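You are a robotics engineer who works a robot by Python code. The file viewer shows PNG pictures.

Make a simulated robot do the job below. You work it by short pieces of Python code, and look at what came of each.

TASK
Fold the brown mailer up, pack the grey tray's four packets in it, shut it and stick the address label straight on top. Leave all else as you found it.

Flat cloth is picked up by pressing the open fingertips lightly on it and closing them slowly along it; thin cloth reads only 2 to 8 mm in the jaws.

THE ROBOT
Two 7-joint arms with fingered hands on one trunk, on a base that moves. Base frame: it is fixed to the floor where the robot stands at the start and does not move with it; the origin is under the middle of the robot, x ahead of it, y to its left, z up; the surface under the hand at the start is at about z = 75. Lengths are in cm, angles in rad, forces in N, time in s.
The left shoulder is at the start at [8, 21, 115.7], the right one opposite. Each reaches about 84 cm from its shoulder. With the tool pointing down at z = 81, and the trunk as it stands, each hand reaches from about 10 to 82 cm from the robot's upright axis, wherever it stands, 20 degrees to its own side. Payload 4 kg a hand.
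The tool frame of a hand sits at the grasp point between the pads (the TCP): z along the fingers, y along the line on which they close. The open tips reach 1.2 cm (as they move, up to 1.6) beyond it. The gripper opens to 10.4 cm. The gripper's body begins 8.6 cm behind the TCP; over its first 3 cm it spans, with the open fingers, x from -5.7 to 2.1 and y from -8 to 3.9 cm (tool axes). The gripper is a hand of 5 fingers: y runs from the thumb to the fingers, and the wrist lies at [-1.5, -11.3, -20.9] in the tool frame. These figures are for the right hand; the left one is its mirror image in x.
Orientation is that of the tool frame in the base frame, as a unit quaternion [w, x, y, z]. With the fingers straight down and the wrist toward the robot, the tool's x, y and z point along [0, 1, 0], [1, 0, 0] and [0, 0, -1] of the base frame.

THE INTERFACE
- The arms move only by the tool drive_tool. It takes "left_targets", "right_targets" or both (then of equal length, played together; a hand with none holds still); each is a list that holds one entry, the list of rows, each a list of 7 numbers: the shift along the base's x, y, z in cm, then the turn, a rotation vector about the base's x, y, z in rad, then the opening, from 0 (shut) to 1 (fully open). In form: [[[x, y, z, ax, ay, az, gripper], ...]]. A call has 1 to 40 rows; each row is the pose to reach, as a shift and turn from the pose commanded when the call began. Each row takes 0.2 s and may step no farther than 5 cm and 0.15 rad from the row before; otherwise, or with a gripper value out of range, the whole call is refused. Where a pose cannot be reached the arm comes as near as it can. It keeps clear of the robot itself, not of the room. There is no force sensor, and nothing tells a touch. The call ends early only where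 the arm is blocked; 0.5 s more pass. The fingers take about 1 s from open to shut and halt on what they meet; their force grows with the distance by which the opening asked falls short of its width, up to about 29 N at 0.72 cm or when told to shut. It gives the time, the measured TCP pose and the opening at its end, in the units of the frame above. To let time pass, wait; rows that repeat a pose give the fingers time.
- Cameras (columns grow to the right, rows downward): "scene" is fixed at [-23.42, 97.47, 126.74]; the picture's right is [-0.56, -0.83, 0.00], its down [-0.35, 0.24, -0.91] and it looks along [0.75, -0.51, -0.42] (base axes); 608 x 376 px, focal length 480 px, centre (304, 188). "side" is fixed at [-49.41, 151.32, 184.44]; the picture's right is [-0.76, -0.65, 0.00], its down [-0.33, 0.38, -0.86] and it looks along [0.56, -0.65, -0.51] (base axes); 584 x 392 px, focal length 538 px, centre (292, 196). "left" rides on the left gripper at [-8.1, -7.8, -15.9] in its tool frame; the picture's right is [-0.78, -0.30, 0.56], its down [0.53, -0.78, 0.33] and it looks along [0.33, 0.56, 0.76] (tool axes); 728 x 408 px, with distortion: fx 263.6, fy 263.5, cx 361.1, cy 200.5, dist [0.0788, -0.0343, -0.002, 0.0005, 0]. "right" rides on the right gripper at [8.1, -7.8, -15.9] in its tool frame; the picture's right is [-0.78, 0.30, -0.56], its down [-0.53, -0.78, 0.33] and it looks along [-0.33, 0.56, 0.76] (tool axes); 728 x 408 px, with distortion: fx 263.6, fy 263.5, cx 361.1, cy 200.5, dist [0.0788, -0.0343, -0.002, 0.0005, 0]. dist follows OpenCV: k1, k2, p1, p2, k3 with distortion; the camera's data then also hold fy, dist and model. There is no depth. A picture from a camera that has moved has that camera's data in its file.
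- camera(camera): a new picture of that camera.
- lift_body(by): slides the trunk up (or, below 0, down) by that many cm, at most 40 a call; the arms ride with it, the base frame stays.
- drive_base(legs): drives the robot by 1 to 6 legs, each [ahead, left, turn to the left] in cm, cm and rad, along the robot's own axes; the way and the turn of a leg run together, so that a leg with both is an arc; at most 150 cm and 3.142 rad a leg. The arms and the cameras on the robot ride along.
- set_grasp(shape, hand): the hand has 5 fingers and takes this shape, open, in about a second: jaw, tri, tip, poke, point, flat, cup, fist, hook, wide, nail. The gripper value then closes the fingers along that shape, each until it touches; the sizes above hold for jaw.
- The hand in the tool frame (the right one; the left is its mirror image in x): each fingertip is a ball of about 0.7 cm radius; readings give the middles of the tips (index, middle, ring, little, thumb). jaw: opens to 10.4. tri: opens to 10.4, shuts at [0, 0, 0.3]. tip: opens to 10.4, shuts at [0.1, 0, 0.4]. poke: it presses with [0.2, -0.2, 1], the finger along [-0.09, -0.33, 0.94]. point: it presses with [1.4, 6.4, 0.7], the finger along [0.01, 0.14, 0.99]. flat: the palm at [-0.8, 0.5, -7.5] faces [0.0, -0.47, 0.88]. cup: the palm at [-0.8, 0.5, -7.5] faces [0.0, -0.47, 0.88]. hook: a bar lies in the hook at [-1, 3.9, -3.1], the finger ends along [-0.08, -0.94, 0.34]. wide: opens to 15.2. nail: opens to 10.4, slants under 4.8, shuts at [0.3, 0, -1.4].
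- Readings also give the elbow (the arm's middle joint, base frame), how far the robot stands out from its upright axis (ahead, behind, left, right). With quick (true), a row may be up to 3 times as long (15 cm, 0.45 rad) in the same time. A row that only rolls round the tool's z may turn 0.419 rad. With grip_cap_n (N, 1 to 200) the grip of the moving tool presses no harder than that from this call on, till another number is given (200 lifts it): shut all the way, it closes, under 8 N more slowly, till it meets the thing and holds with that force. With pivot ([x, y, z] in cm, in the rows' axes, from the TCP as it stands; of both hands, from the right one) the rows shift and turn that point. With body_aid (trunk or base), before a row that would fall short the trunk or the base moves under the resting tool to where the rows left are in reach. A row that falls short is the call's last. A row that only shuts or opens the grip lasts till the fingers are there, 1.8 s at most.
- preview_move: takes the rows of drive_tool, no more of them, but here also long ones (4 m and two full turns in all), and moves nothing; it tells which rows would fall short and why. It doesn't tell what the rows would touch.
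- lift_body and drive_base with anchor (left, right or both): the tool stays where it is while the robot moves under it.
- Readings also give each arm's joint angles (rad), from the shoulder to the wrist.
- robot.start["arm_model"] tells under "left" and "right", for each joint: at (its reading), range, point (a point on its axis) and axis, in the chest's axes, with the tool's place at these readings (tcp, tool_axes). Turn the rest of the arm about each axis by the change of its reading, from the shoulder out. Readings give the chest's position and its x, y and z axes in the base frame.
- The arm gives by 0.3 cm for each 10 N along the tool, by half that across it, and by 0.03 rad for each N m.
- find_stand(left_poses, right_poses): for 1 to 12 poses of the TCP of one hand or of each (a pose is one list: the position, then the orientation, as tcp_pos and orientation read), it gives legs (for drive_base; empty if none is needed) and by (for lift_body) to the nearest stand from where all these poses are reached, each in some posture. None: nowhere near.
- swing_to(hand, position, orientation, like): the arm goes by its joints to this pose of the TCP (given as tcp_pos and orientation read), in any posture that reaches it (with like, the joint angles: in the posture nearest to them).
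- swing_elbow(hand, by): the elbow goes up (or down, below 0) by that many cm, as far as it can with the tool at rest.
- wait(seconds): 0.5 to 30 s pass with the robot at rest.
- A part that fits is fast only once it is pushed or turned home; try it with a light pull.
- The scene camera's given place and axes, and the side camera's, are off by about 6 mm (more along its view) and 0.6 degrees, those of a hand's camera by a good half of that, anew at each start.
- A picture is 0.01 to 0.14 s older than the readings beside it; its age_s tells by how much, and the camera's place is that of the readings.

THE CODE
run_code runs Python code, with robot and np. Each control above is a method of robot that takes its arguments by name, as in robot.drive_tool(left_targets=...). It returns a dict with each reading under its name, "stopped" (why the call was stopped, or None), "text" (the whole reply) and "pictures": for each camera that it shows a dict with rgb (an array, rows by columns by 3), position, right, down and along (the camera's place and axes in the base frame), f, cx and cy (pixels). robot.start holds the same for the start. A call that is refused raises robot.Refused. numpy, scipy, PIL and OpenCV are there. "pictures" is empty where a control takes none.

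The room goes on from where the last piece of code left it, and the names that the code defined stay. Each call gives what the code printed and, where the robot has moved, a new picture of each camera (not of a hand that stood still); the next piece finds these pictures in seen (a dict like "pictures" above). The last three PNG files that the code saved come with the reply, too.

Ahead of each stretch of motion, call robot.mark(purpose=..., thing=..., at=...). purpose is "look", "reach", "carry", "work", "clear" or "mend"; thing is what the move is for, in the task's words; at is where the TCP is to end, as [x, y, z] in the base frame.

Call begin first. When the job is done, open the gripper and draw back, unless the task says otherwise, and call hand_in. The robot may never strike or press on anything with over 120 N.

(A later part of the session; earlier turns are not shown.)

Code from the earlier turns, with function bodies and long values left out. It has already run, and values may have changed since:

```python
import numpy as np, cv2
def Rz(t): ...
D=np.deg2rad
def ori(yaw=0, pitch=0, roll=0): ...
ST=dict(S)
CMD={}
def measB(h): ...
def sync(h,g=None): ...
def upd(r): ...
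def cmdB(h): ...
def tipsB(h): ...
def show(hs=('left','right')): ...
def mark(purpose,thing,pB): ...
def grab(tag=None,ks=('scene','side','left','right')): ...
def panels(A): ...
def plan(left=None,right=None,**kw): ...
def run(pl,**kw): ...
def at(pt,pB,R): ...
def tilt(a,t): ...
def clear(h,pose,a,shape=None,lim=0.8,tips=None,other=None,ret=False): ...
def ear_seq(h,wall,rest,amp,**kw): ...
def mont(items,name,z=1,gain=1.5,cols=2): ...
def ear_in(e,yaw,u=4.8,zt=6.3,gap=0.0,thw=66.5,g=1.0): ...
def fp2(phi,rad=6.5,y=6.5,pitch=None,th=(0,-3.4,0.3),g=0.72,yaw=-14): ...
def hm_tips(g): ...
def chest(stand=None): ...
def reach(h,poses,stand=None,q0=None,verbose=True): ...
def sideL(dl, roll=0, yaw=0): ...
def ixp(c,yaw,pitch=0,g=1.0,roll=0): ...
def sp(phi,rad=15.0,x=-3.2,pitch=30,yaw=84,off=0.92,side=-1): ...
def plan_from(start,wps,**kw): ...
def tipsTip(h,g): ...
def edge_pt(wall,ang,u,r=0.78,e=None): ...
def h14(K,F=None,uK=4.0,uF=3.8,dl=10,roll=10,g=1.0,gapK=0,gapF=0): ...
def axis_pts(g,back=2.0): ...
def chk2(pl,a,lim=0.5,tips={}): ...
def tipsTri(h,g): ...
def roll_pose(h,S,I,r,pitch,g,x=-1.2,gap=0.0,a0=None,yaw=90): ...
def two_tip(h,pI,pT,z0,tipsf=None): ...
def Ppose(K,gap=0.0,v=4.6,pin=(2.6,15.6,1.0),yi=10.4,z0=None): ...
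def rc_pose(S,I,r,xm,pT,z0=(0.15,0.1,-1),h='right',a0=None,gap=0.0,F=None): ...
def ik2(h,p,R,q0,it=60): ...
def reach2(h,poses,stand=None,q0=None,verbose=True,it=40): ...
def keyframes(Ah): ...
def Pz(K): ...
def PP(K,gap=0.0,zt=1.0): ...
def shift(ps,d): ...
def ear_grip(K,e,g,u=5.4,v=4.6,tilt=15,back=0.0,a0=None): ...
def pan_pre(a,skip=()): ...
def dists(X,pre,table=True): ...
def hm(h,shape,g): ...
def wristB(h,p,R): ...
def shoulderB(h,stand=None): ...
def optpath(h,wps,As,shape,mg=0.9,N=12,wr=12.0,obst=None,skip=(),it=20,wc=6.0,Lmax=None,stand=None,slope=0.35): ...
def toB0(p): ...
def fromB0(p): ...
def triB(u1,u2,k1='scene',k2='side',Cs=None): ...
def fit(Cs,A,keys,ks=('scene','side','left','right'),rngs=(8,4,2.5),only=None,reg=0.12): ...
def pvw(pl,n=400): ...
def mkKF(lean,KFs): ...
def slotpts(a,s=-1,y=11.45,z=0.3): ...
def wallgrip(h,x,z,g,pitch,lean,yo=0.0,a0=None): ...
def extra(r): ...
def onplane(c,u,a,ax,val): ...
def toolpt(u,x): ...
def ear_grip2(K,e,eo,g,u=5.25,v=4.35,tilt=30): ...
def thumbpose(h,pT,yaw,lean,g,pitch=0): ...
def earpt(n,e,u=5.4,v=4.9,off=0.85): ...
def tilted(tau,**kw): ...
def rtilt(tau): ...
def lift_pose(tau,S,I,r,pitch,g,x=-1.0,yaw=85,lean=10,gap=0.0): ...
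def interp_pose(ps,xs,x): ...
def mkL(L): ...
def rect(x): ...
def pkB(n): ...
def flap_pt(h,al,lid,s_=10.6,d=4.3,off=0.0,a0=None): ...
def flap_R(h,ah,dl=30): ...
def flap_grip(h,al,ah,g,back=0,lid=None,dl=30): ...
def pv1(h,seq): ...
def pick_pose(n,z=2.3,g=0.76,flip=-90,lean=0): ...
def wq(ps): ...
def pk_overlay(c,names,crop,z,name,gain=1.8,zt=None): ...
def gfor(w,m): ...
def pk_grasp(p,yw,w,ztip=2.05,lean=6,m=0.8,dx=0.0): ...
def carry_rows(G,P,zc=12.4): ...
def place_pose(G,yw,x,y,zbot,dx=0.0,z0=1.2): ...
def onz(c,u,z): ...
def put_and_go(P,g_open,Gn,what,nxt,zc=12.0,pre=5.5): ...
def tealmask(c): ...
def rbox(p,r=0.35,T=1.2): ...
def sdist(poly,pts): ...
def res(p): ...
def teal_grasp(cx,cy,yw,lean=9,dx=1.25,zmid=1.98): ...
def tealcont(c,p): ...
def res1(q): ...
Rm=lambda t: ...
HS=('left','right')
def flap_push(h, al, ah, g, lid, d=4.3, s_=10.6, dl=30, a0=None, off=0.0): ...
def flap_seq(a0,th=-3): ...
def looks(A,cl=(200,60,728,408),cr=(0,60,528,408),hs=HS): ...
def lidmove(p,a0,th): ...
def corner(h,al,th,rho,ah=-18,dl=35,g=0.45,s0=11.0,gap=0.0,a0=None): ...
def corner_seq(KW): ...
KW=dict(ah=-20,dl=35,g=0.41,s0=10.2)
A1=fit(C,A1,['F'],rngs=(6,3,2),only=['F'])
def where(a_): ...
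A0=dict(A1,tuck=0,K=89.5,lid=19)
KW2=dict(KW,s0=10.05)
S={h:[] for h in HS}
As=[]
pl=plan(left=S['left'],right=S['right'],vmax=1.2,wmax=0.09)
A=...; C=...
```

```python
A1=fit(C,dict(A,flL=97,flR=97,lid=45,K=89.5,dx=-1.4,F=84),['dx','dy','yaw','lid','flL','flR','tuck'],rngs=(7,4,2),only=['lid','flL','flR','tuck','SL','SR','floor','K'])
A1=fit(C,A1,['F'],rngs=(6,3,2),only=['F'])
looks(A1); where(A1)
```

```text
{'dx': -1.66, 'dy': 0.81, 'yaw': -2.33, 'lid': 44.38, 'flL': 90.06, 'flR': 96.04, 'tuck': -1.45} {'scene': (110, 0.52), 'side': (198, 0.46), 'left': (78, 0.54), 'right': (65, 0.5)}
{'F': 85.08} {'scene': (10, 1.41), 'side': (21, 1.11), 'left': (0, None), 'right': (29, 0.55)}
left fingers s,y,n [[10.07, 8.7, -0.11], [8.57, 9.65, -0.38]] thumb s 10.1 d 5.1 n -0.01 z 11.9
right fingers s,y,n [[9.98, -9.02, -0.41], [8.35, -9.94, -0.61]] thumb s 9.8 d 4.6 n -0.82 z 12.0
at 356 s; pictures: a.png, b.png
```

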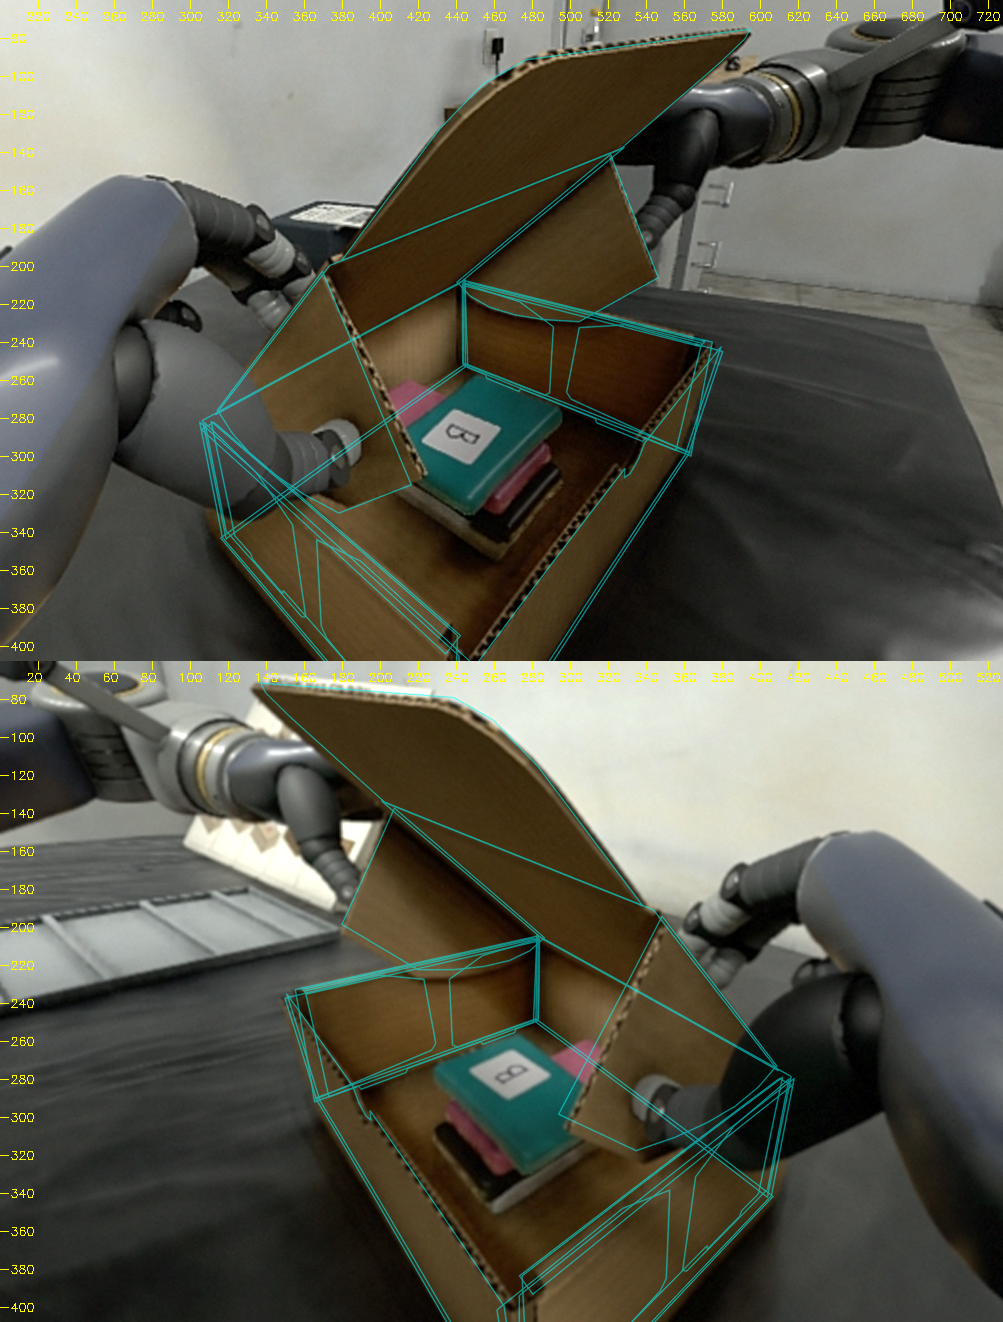

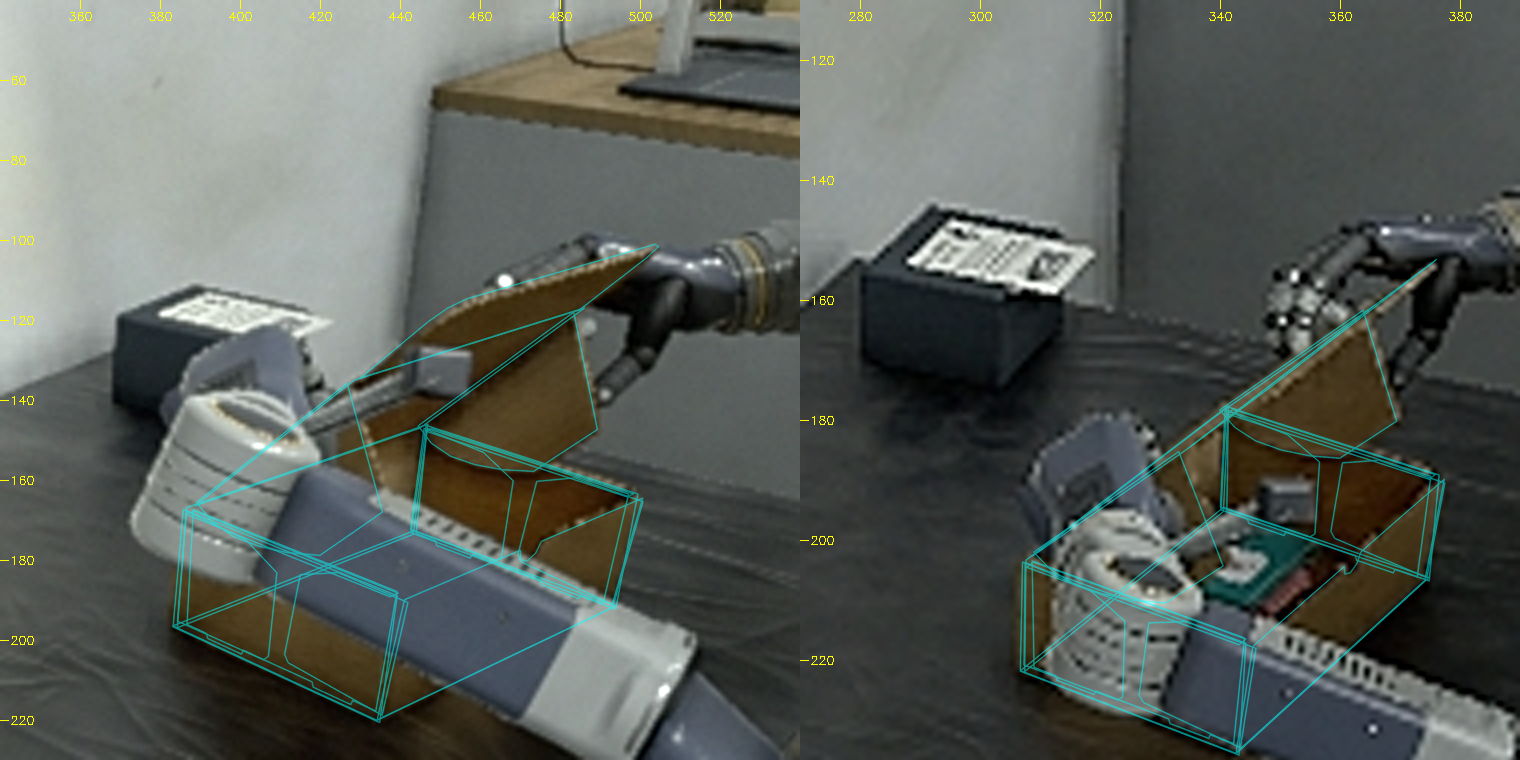

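```python
A=dict(A1,dx=-1.3,dy=0.7,yaw=-1.6,K=91,lid=44.5,flL=92,flR=92,tuck=0,F=84)
def tuck_frame(a_): return panels(a_)['tuck'][1]
def tuck_pinch(th,ta,p,g,t=5.0,y=5.5,psi=22,back=0,a0=None):
    a_=dict(a0 or A); a_['lid']=th+90-a_['K']; a_['tuck']=ta; M=tuck_frame(a_)
    c_=(M@[30.55+t,y,0.15,1])[:3]; R=ori(a_['yaw'],p,psi)
    return (at([0,0,0.38],c_,R)-ori(a_['yaw'],p,0)[:,2]*back,R,g),a_
def tuck_push(th,ta,p,g,t=4.5,y=5.5,psi=22,off=-0.08,a0=None):
    a_=dict(a0 or A); a_['lid']=th+90-a_['K']; a_['tuck']=ta; M=tuck_frame(a_); nrm=-M[:3,2]
    c_=(M@[30.55+t,y,0.0,1])[:3]; R=ori(a_['yaw'],p,psi); T_=np.array(tipsTri('right',g))[:2]; mid=T_.mean(0)
    lead=min((R@(q-mid))@nrm for q in T_)
    return (at(mid,c_+nrm*(0.7-lead+off),R),R,g),a_
def backstop(a_,gap=0.0,ah=-35,dl=45,g=0.55,y=8.9,z=6.4):
    M=panels(a_)['K'][1]; R=Rz(D(a_['yaw']-A.get('yaw',0)))@flap_R('left',ah,dl)
    c_=(M@[7.7+z-0.15,y,-0.68-gap,1])[:3]
    return (at(tipsTri('left',g)[0],c_,R),R,g)
TP=[tuck_pinch(45.5-4*t,62*t,45+51*t,0.0) for t in np.linspace(0,1,8)]
TQ=[tuck_push(th,ta,p,g,t=t) for th,ta,p,g,t in[(43,68,94,0.15,4.9),(45,75,88,0.3,4.7),(47,83,79,0.45,4.5),(49,91,70,0.5,4.3),(51,99,62,0.5,4.1),(53,106,56,0.5,3.9),(58,108,52,0.5,3.8),(64,108,50,0.5,3.7),(70,106,48,0.5,3.6)]]
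BS=backstop(A)
print('left stop',np.round(BS[0],1),clear('left',BS,A,lim=1.5,tips=tipsTri('left',BS[2])))
for ps,a_ in TP+TQ:
    M=tuck_frame(a_); tip=(np.linalg.inv(panels(a_)['floor'][1])@M@[37.7,0,0,1])[:3]
    print(np.round(ps[0],1),'wrist',np.round(wristB('right',*ps[:2]),1),'tip',np.round(tip[[0,2]],1),clear('right',ps,a_,lim=1.2,tips=tipsTri('right',ps[2]),other=(BS,'tri')))
pre,_=tuck_pinch(45.5,0,45,0.41,back=3.6)
cur=cmdB('right'); out=shift(cur,[0.4,-4.0,1.2])
mid=interp_pose([out,pre],[0,1],0.5); mid=(np.array([-12,-12.5,22.0]),mid[1],0.41)
PR=optpath('right',[out,mid,pre],[A],'tri',mg=1.5,N=10,Lmax=58)
rowsR=plan_from(cur,[out]+PR,vmax=3.6,wmax=0.135); print(len(rowsR))
chk2({'right':rowsR},A,0.8,{'right':tipsTri})
seq=rowsR+[p for p,_ in TP+TQ]
print(pv1('right',seq)); o=reach2('right',seq[::3]+[seq[-1]])
```

```text
left stop [ 5.  12.2  6.1] ixT-K:-0.0 thT-SL:0.5 mdT-K:0.7 thT-eKL:0.7 ixM-K:0.8 thM-SL:0.9 thM-eKL:1.2
[-8.   6.2 22.3] wrist [-29.5  -2.4  27.6] tip [-8.  23.7] mdT-tuck:-0.2 thT-tuck:-0.2 ixT-tuck:-0.1 thM-tuck:0.1 thP-tuck:0.3 rgM-tuck:0.4 mdM-tuck:0.6
[-8.4  6.3 21.8] wrist [-30.4  -2.4  24.4] tip [-8.6 23. ] mdT-tuck:-0.2 thT-tuck:-0.2 ixT-tuck:-0.1 thM-tuck:0.1 thP-tuck:0.3 rgM-tuck:0.4 mdM-tuck:0.6
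[-8.7  6.3 21.3] wrist [-30.9  -2.3  21.1] tip [-9.1 22.2] mdT-tuck:-0.2 thT-tuck:-0.2 ixT-tuck:-0.1 thM-tuck:0.1 thP-tuck:0.3 rgM-tuck:0.4 mdM-tuck:0.6
[-8.9  6.3 20.7] wrist [-30.9  -2.3  17.7] tip [-9.4 21.4] mdT-tuck:-0.2 thT-tuck:-0.2 ixT-tuck:-0.1 thM-tuck:0.1 thP-tuck:0.2 rgM-tuck:0.5 mdM-tuck:0.6
[-9.   6.3 20.1] wrist [-30.4  -2.4  14.3] tip [-9.6 20.5] mdT-tuck:-0.2 thT-tuck:-0.2 ixT-tuck:-0.1 thM-tuck:0.0 thP-tuck:0.2 rgM-tuck:0.5 mdM-tuck:0.6
[-9.   6.3 19.4] wrist [-29.5  -2.4  11. ] tip [-9.6 19.6] mdT-tuck:-0.2 thT-tuck:-0.2 ixT-tuck:-0.1 thM-tuck:0.0 thP-tuck:0.2 rgM-tuck:0.5 mdM-tuck:0.6
[-8.9  6.3 18.7] wrist [-28.2  -2.4   7.9] tip [-9.5 18.7] mdT-tuck:-0.2 thT-tuck:-0.2 ixT-tuck:-0.1 thM-tuck:0.0 thP-tuck:0.1 rgM-tuck:0.6 mdM-tuck:0.6
[-8.6  6.3 18.1] wrist [-26.4  -2.5   4.9] tip [-9.3 17.7] mdT-tuck:-0.2 thT-tuck:-0.2 ixT-tuck:-0.1 thM-tuck:-0.0 wrist-table:0.0 thP-tuck:0.1 mdM-tuck:0.6
[-8.9  6.3 16.6] wrist [-27.1  -2.4   4. ] tip [-9.3 16.6] wrist-table:-0.5 mdT-tuck:-0.1 ixT-tuck:0.1 rgM-tuck:0.6 ltM-tuck:0.8 mdM-tuck:0.8 thP-tuck:0.9
[-9.1  6.3 14.9] wrist [-28.5  -2.4   4.2] tip [-9.2 15.2] mdT-tuck:-0.1 ixT-tuck:0.3 wrist-table:0.6 rgM-tuck:0.7 mdM-tuck:0.9 ltM-tuck:1.0 rgP-tuck:1.1
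[-9.5  6.3 13.3] wrist [-30.4  -2.3   5.8] tip [-8.9 13.8] mdT-tuck:-0.1 ixT-tuck:0.4 mdM-tuck:0.9
[-9.8  6.3 12.3] wrist [-31.6  -2.3   8.1] tip [-8.4 12.5] mdT-tuck:-0.1 ixT-tuck:0.5 thT-F:0.9 mdM-tuck:0.9
[-10.    6.3  11.8] wrist [-32.1  -2.3  10.6] tip [-7.7 11.4] mdT-tuck:-0.1 ixT-tuck:0.6 mdM-tuck:0.8 thT-F:1.0
[-10.    6.3  11.3] wrist [-32.2  -2.3  12.5] tip [-7.  10.5] mdT-tuck:-0.1 ixT-tuck:0.5 mdM-tuck:0.6
[-10.4   6.3  10.2] wrist [-32.5  -2.3  12.9] tip [-6.9  9.1] mdT-tuck:-0.1 mdM-tuck:0.5 ixT-tuck:0.5 ixM-tuck:1.1
[-10.9   6.3   8.9] wrist [-32.8  -2.3  12.3] tip [-6.9  7.6] mdT-tuck:-0.1 mdM-tuck:0.3 ixT-tuck:0.5 ixM-tuck:0.9
[-11.3   6.4   7.5] wrist [-33.1  -2.3  11.7] tip [-7.   6.1] mdT-tuck:-0.1 mdM-tuck:0.2 ixT-tuck:0.4 ixM-tuck:0.8 mdT-F:1.1
path len 26.1, worst shortfall 0.04
10
0  R[-2.2, -11.4, 14.2] ixT-lid:0.2 mdT-lid:0.3 ixT-flR:0.5 mdT-flR:0.5
right hand would fall short: row 6, 7, 8, 9, 10, 11, 12, 13 (row 6: the arm would meet the robot's body; short by 2.5 cm and 0.07 rad; another posture of the arm reaches 
r [ -2.2 -11.4  14.2] err 0.00 q [-0.91 -0.33  1.33  1.88  1.64 -1.22 -0.7 ] margin 0.68@4 elbow [-41. -27.  12.]
r [ -6.1 -10.   19.9] err 0.00 q [-0.26 -0.46  0.74  2.31  1.45 -1.03 -0.6 ] margin 0.26@4 elbow [-48. -23.  14.]
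r [-9.7 -2.  24. ] err 3.63 q [-0.04 -0.76 -0.31  2.55  0.06 -0.45  0.02] margin 0.02@4 elbow [-56. -23.  19.]
r [-10.5   6.3  24.9] err 4.16 q [ 0.55 -1.13 -1.12  2.36 -0.89 -0.    0.11] margin 0.02@2 elbow [-60.  -9.  28.]
r [-8.7  6.3 21.3] err 0.00 q [ 0.32 -0.87 -0.86  2.14  0.2   0.31 -0.63] margin 0.29@2 elbow [-58. -16.  21.]
r [-9.   6.3 19.4] err 0.00 q [-0.14 -0.52 -0.58  1.82  0.34  0.86 -0.64] margin 0.63@2 elbow [-50. -24.  15.]
r [-8.9  6.3 16.6] err 0.00 q [-0.25 -0.38 -0.47  1.55  0.23  1.17 -0.55] margin 0.77@2 elbow [-46. -24.  13.]
r [-9.8  6.3 12.3] err 0.00 q [-0.3  -0.51 -0.54  1.73  0.62  0.9  -0.76] margin 0.65@2 elbow [-48. -26.  14.]
r [-10.4   6.3  10.2] err 0.00 q [-0.32 -0.55 -0.58  1.9   1.1   0.75 -1.12] margin 0.61@2 elbow [-49. -27.  15.]
r [-11.3   6.4   7.5] err 0.00 q [-0.45 -0.51 -0.53  1.86  1.24  0.82 -1.14] margin 0.64@2 elbow [-47. -29.  15.]
at 356 s; pictures: scene, side
```

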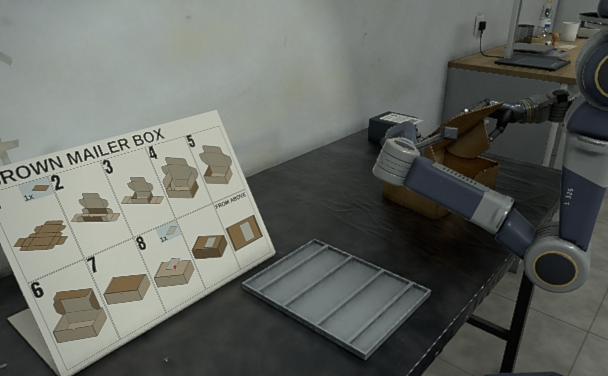

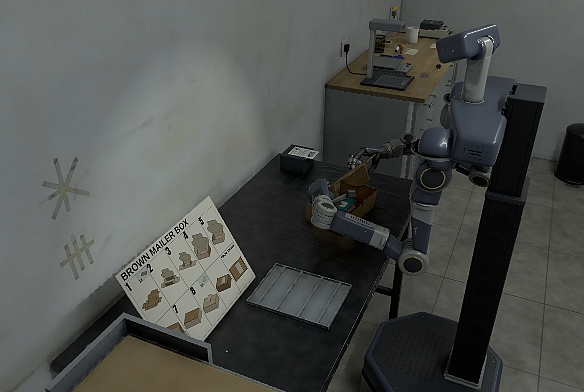

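```python
def tuckseq(y=5.5,psi=22):
    TP=[tuck_pinch(45.5-10.5*t,62*t,45+45*t,0.0,y=y,psi=psi) for t in np.linspace(0,1,8)]
    TQ=[tuck_push(th,ta,p,g,t=t,y=y,psi=psi) for th,ta,p,g,t in[(37,68,87,0.15,4.9),(40,75,82,0.3,4.7),(43,83,75,0.45,4.5),(46,91,68,0.5,4.3),(49,99,61,0.5,4.1),(52,106,56,0.5,3.9),(58,108,52,0.5,3.8),(64,108,50,0.5,3.7),(70,106,48,0.5,3.6)]]
    return TP,TQ
TP,TQ=tuckseq()
print([np.round(wristB('right',*p[:2]),0).tolist() for p,_ in TP+TQ])
fs=robot.find_stand(right_poses=[wq(pre),wq(TP[0][0]),wq(TP[4][0]),wq(TP[-1][0]),wq(TQ[2][0]),wq(TQ[-1][0])],left_poses=[wq(BS)]*6); print(fs['text'][:500])
print({k:v for k,v in ST.items() if 'stand' in k or 'chest' in k or 'out' in k})
for y_,psi in((5.5,22),(0,22),(-4,22),(5.5,45),(0,45),(5.5,60)):
    pr,_=tuck_pinch(45.5,0,45,0.41,back=3.6,y=y_,psi=psi)
    mid=interp_pose([out,pr],[0,1],0.5); mid=(np.array([-12,-12.5,22.0]),mid[1],0.41)
    TP,TQ=tuckseq(y_,psi)
    print(y_,psi,np.round(wristB('right',*pr[:2]),1),pv1('right',[out,mid,pr]+[p for p,_ in TP+TQ]))
```

```text
[[-30.0, -2.0, 28.0], [-30.0, -2.0, 25.0], [-30.0, -2.0, 22.0], [-30.0, -2.0, 19.0], [-30.0, -2.0, 17.0], [-29.0, -2.0, 14.0], [-28.0, -2.0, 11.0], [-26.0, -2.0, 8.0], [-28.0, -2.0, 8.0], [-29.0, -2.0, 8.0], [-30.0, -2.0, 8.0], [-31.0, -2.0, 10.0], [-32.0, -2.0, 12.0], [-32.0, -2.0, 13.0], [-32.0, -2.0, 13.0], [-33.0, -2.0, 12.0], [-33.0, -2.0, 12.0]]
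legs: [[7.5, 0.0, 0.0]]
by: 0.0
{'stands out': [50.2, 27.0, 31.9, 41.2], 'chest position': [5.34, 3.28, 114.87], 'chest axes': [[0.9638, 0.2666, -0.0014], [-0.2666, 0.9638, 0.0004], [0.0015, 0.0, 1.0]], "left joints allow a turn about the tool's z of": [2.618, -1.92], "right joints allow a turn about the tool's z of": [1.745, -1.396]}
5.5 22 [-32.1  -2.3  30.2] right hand would fall short: row 3, 4, 5, 6, 7, 8, 9, 10, 11, 12, 13, 14, 15, 16, 17, 18, 19, 20 (row 3: the arm would meet the robot's body; short by 18.2 cm and 0.332 r
0 22 [-32.2  -7.8  30.2] right hand would fall short: row 3, 4, 5, 6, 7, 8, 9, 10, 12, 13, 14 (row 3: the arm would meet the robot's body; short by 13.0 cm and 0.349 rad; another posture of the a
-4 22 [-32.3 -11.8  30.2] right hand would fall short: row 3, 4, 5, 6, 7, 8 (row 3: the arm would meet the robot's body; short by 9.2 cm and 0.332 rad; another posture of the arm reaches the last 
5.5 45 [-28.6  -9.1  26.5] every row is in reach
0 45 [-28.8 -14.6  26.5] right hand would fall short: row 3 (row 3: the arm would meet the robot's body; short by 3.3 cm and 0.052 rad; another posture of the arm reaches the last pose; with body
5.5 60 [-25.4 -12.3  23.2] every row is in reach
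at 356 s; pictures: scene, side
```

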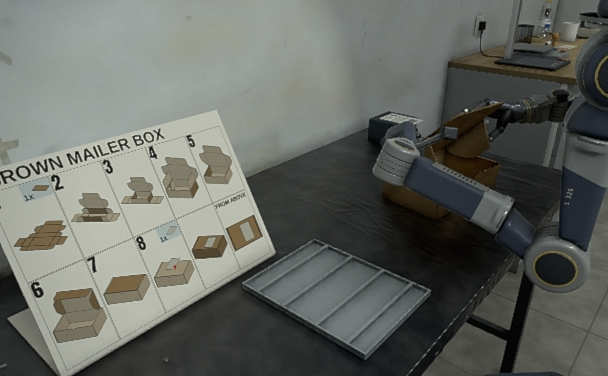

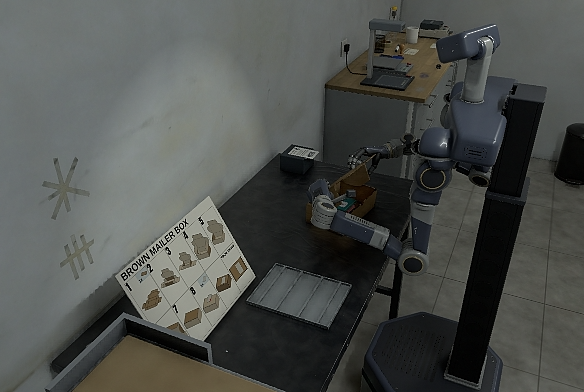

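```python
print('ring/little readings',ST['right_fingertips'])
def tuckseq(y=5.5,psi=22,t0=5.0):
    TP=[tuck_pinch(45.5-10.5*t,62*t,45+45*t,0.0,y=y,psi=psi,t=t0) for t in np.linspace(0,1,8)]
    TQ=[tuck_push(th,ta,p,g,t=t+(t0-5.0)*k,y=y,psi=psi) for th,ta,p,g,t,k in[(37,68,87,0.15,4.9,1),(40,75,82,0.3,4.7,1),(43,83,75,0.45,4.5,1),(46,91,68,0.5,4.3,1),(49,99,61,0.5,4.1,1),(52,106,56,0.5,3.9,1),(58,108,52,0.5,3.8,1),(64,108,50,0.5,3.7,1),(70,106,48,0.5,3.6,1)]]
    return TP,TQ
for y_,psi,t0 in((5.5,30,5.7),(5.5,35,5.8),(3,35,5.8),(7,35,5.8),(5.5,40,5.9)):
    pr,_=tuck_pinch(45.5,0,45,0.41,back=1.0,y=y_-3,psi=psi,t=t0)
    sd,_=tuck_pinch(45.5,0,45,0.41,back=1.2,y=-13.5,psi=psi+15,t=t0)
    TP,TQ=tuckseq(y_,psi,t0)
    print(y_,psi,np.round(wristB('right',*TP[0][0][:2]),1),pv1('right',[out,sd,pr]+[p for p,_ in TP+TQ]))
    print('    ',clear('right',TP[0][0],TP[0][1],lim=0.8,tips=tipsTri('right',0)))
print(pv1('left',[shift(cmdB('left'),[3,3,1]),shift(BS,[1,1,3]),BS]))
```

```text
ring/little readings [[0.94, 2.76, 0.33], [-0.94, 2.79, 0.4], [-2.52, -0.73, -5.59], [-3.67, -0.75, -6.16], [0.01, -3.01, 0.3]]
5.5 30 [-29.1  -5.   27.1] right hand would fall short: row 3, 4, 5 (row 3: the arm would meet the robot's body; short by 10.2 cm and 0.175 rad; another posture of the arm reaches the last pose; wi
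     mdT-tuck:-0.2 thT-tuck:-0.2 ixT-tuck:-0.1 thM-tuck:0.1 thP-tuck:0.4 rgM-tuck:0.5 ltM-tuck:0.5
5.5 35 [-28.4  -6.5  26.3] every row is in reach
     mdT-tuck:-0.2 thT-tuck:-0.2 ixT-tuck:-0.1 thM-tuck:0.1 ltM-tuck:0.2 rgM-tuck:0.3 thP-tuck:0.4
3 35 [-28.5  -9.   26.3] right hand would fall short: row 3 (row 3: the arm would meet the robot's body; short by 3.8 cm and 0.07 rad; another posture of the arm reaches the last pose; with body_
     mdT-tuck:-0.2 thT-tuck:-0.2 ixT-tuck:-0.1 thM-tuck:0.1 ltM-tuck:0.2 rgM-tuck:0.3 thP-tuck:0.4
7 35 [-28.3  -5.   26.3] every row is in reach
     mdT-tuck:-0.2 thT-tuck:-0.2 ixT-tuck:-0.1 thM-tuck:0.1 ltM-tuck:0.2 rgM-tuck:0.3 thP-tuck:0.4
5.5 40 [-27.6  -7.9  25.5] every row is in reach
     mdT-tuck:-0.2 thT-tuck:-0.2 ixT-tuck:-0.1 ltM-tuck:-0.0 thM-tuck:0.1 rgM-tuck:0.2 thP-tuck:0.4
every row is in reach
at 356 s; pictures: scene, side
```

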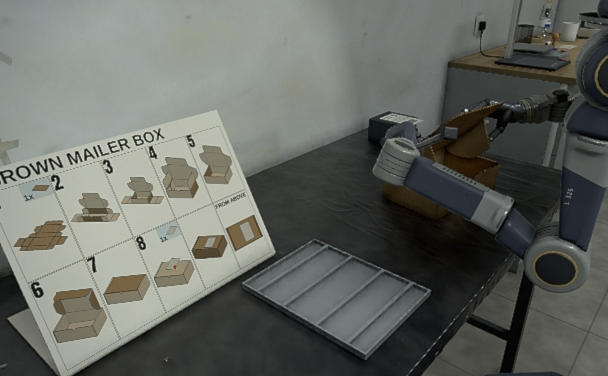

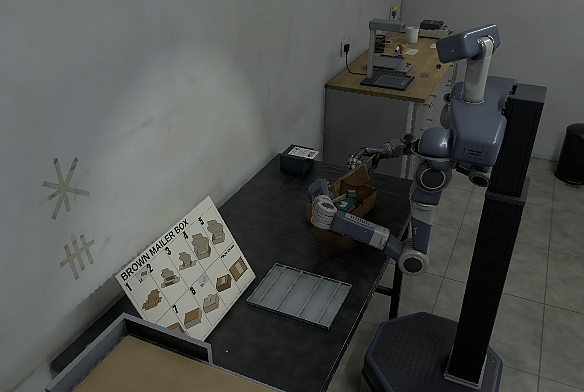

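```python
mark('reach','tuck flap of the mailer lid',tuck_pinch(45.5,0,45,0.41)[0][0])
b4={h:measB(h)[0] for h in HS}
r=upd(robot.drive_base(legs=[[-6.0,0,0]],anchor='both')); print(r['text'][:200])
for h in HS: sync(h)
show(); print({h:np.round(measB(h)[0]-b4[h],2) for h in HS}, CMD['left'][2],CMD['right'][2])
C=grab('back6'); looks(A)
```

```text
clock: 357.8
left_tcp_pos: [46.42, 19.44, 89.0]
left_orientation: [0.418, 0.785, 0.445, -0.106]
left_gripper_width: 4.27
left_shape: tri
left_fingertips: [[-0.88, 2.77, 0.4], [0.91, 2.89, 0.4], [2.51,
left tri tcpB [-1.8  11.35 14.  ] err [0. 0. 0.] rot err [0. 0. 0.] w 4.27
   tips tool [[-0.88, 2.77, 0.4], [0.91, 2.89, 0.4], [2.51, -0.67, -5.43], [3.57, -0.93, -6.18], [0.04, -2.9, 0.22]]
   tips B [[-0.27, 9.58, 15.78], [1.0, 10.48, 14.88], [-1.19, 17.09, 15.68], [-0.76, 18.32, 15.44], [-3.91, 12.24, 12.21]]
   q [0.237, 0.304, -0.099, 1.52, 1.361, -1.326, -0.688] elbowB [-39.5  24.8  10.4]
right tri tcpB [-2.39 -9.98 13.85] err [0. 0. 0.] rot err [0. 0. 0.] w 4.22
   tips tool [[0.94, 2.76, 0.33], [-0.94, 2.79, 0.4], [-2.52, -0.73, -5.59], [-3.67, -0.75, -6.16], [-0.03, -2.86, 0.31]]
   tips B [[-0.84, -8.32, 15.71], [0.39, -9.3, 14.67], [-2.12, -15.9, 15.58], [-1.48, -16.98, 15.31], [-4.5, -10.68, 12.02]]
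   q [-1.431, -0.531, 1.541, 1.749, 1.784, -0.895, -0.684] elbowB [-42.2 -34.6  13.8]
base [-50.7   0.3] 0.131 chest z 114.79 t 357.8
{'left': array([0.06, 0.11, 0.19]), 'right': array([-0.08, -0.06, -0.02])} 0.41 0.41
at 358 s; pictures: scene, side, a.png, b.png
```

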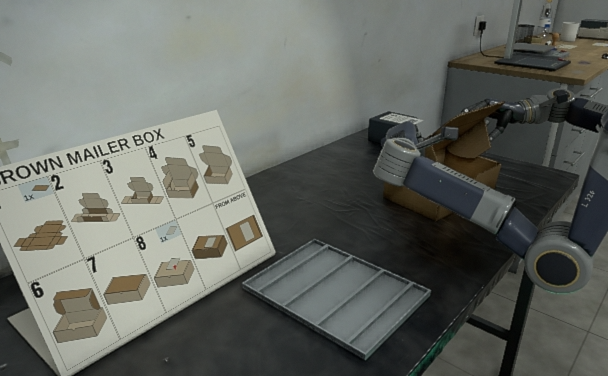

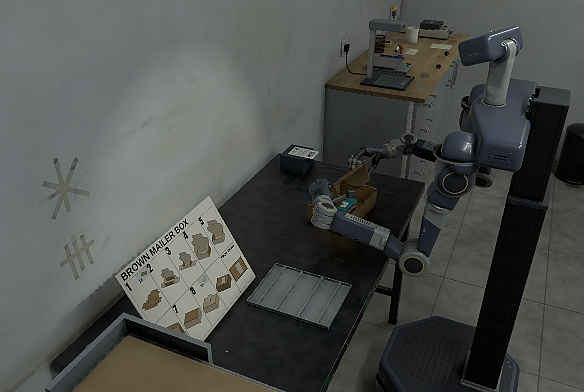

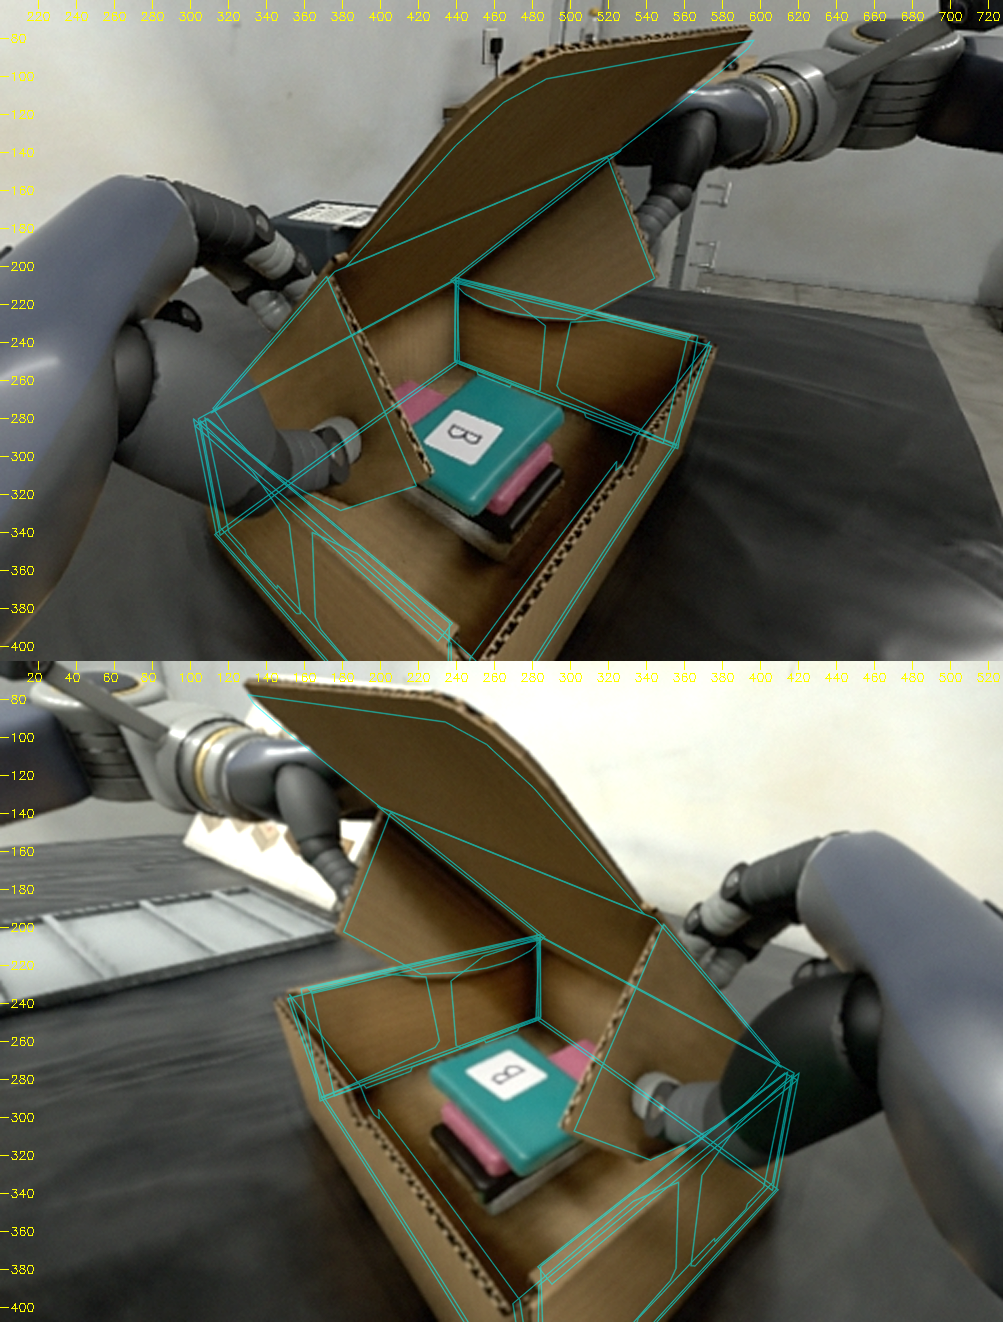

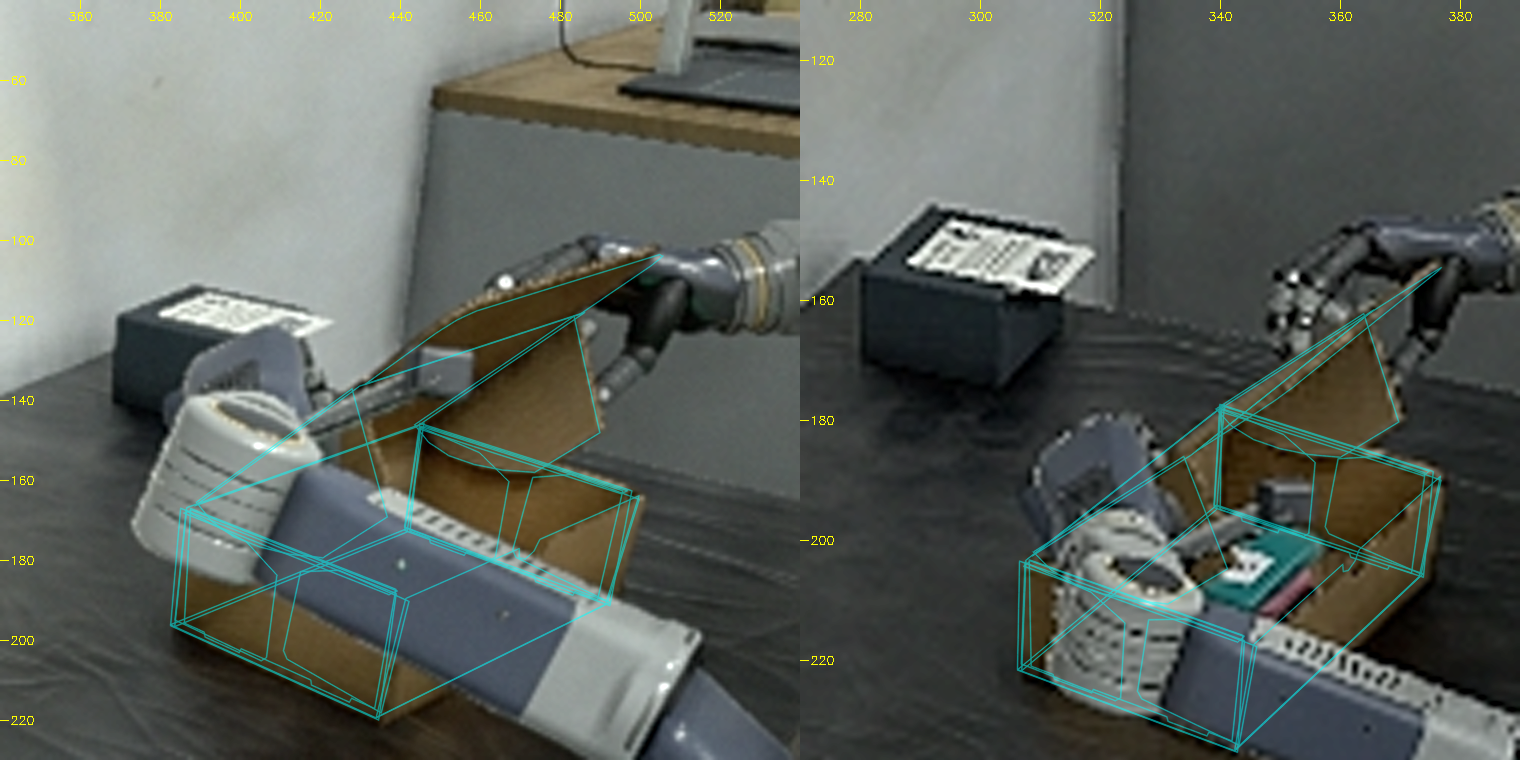

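```python
A=dict(A,dx=-1.5,lid=43,K=91)
TP,TQ=tuckseq(5.5,22,5.2)
pre,_=tuck_pinch(44,0,44,0.41,back=2.6,y=3.5,t=5.2)
cur=cmdB('right'); out=shift(cur,[0.4,-4.0,1.2])
mid=interp_pose([out,pre],[0,1],0.5); mid=(np.array([-12,-12.5,22.0]),mid[1],0.41)
PR=optpath('right',[out,mid,pre],[A],'tri',mg=1.4,N=10,Lmax=58)
rowsR=plan_from(cur,[out]+PR,vmax=3.4,wmax=0.13); print(len(rowsR))
chk2({'right':rowsR},A,0.8,{'right':tipsTri})
cl=cmdB('left'); rowsL=[shift(cl,[0,0.75*min(1,(i+1)/2),-0.1*min(1,(i+1)/2)]) for i in range(len(rowsR))]
print(pv1('right',rowsR+[p for p,_ in TP+TQ]))
print(pv1('left',[shift(cl,[3,3,1]),shift(BS,[1,1,3]),backstop(A)]))
if pvw({'left':rowsL,'right':rowsR},30):
    mark('reach','tuck flap of the mailer lid',TP[0][0][0])
    r=run({'left':rowsL,'right':rowsR}); show()
    C=grab('pretuck'); looks(A,(200,0,728,408),(0,0,728,408))
```

```text
path len 24.1, worst shortfall 0.11
10
0  R[-2.2, -11.5, 14.3] ixT-lid:0.1 mdT-lid:0.3 ixT-flR:0.4 mdT-flR:0.4
every row is in reach
every row is in reach
every row is in reach
left fin
left tri tcpB [-1.9  12.1  13.89] err [-0.1   0.   -0.01] rot err [-0.001 -0.001  0.004] w 4.32
   tips tool [[-0.88, 2.77, 0.4], [0.91, 2.89, 0.4], [2.51, -0.67, -5.43], [3.57, -0.93, -6.18], [0.04, -2.9, 0.22]]
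   tips B [[-0.37, 10.34, 15.67], [0.9, 11.24, 14.78], [-1.31, 17.85, 15.57], [-0.89, 19.08, 15.32], [-4.01, 12.98, 12.1]]
   q [0.251, 0.307, -0.091, 1.513, 1.367, -1.346, -0.695] elbowB [-39.5  24.6  10.6]
right tri tcpB [-10.     4.19  24.83] err [-0.18 -0.11  0.13] rot err [-0.001  0.003  0.005] w 4.28
   tips tool [[0.94, 2.76, 0.33], [-0.94, 2.79, 0.4], [-2.52, -0.73, -5.59], [-3.6, -0.78, -6.21], [-0.03, -2.86, 0.31]]
   tips B [[-8.02, 5.14, 26.77], [-7.5, 3.41, 26.24], [-13.56, -0.16, 27.39], [-13.74, -1.39, 27.47], [-11.85, 4.32, 22.63]]
   q [-0.763, -0.087, -0.15, 2.34, -0.909, -1.059, 0.927] elbowB [-42.9 -23.2  10.2]
base [-50.6   0.3] 0.131 chest z 114.81 t 361.0
at 361 s; pictures: scene, right, left, side, a.png, b.png
```

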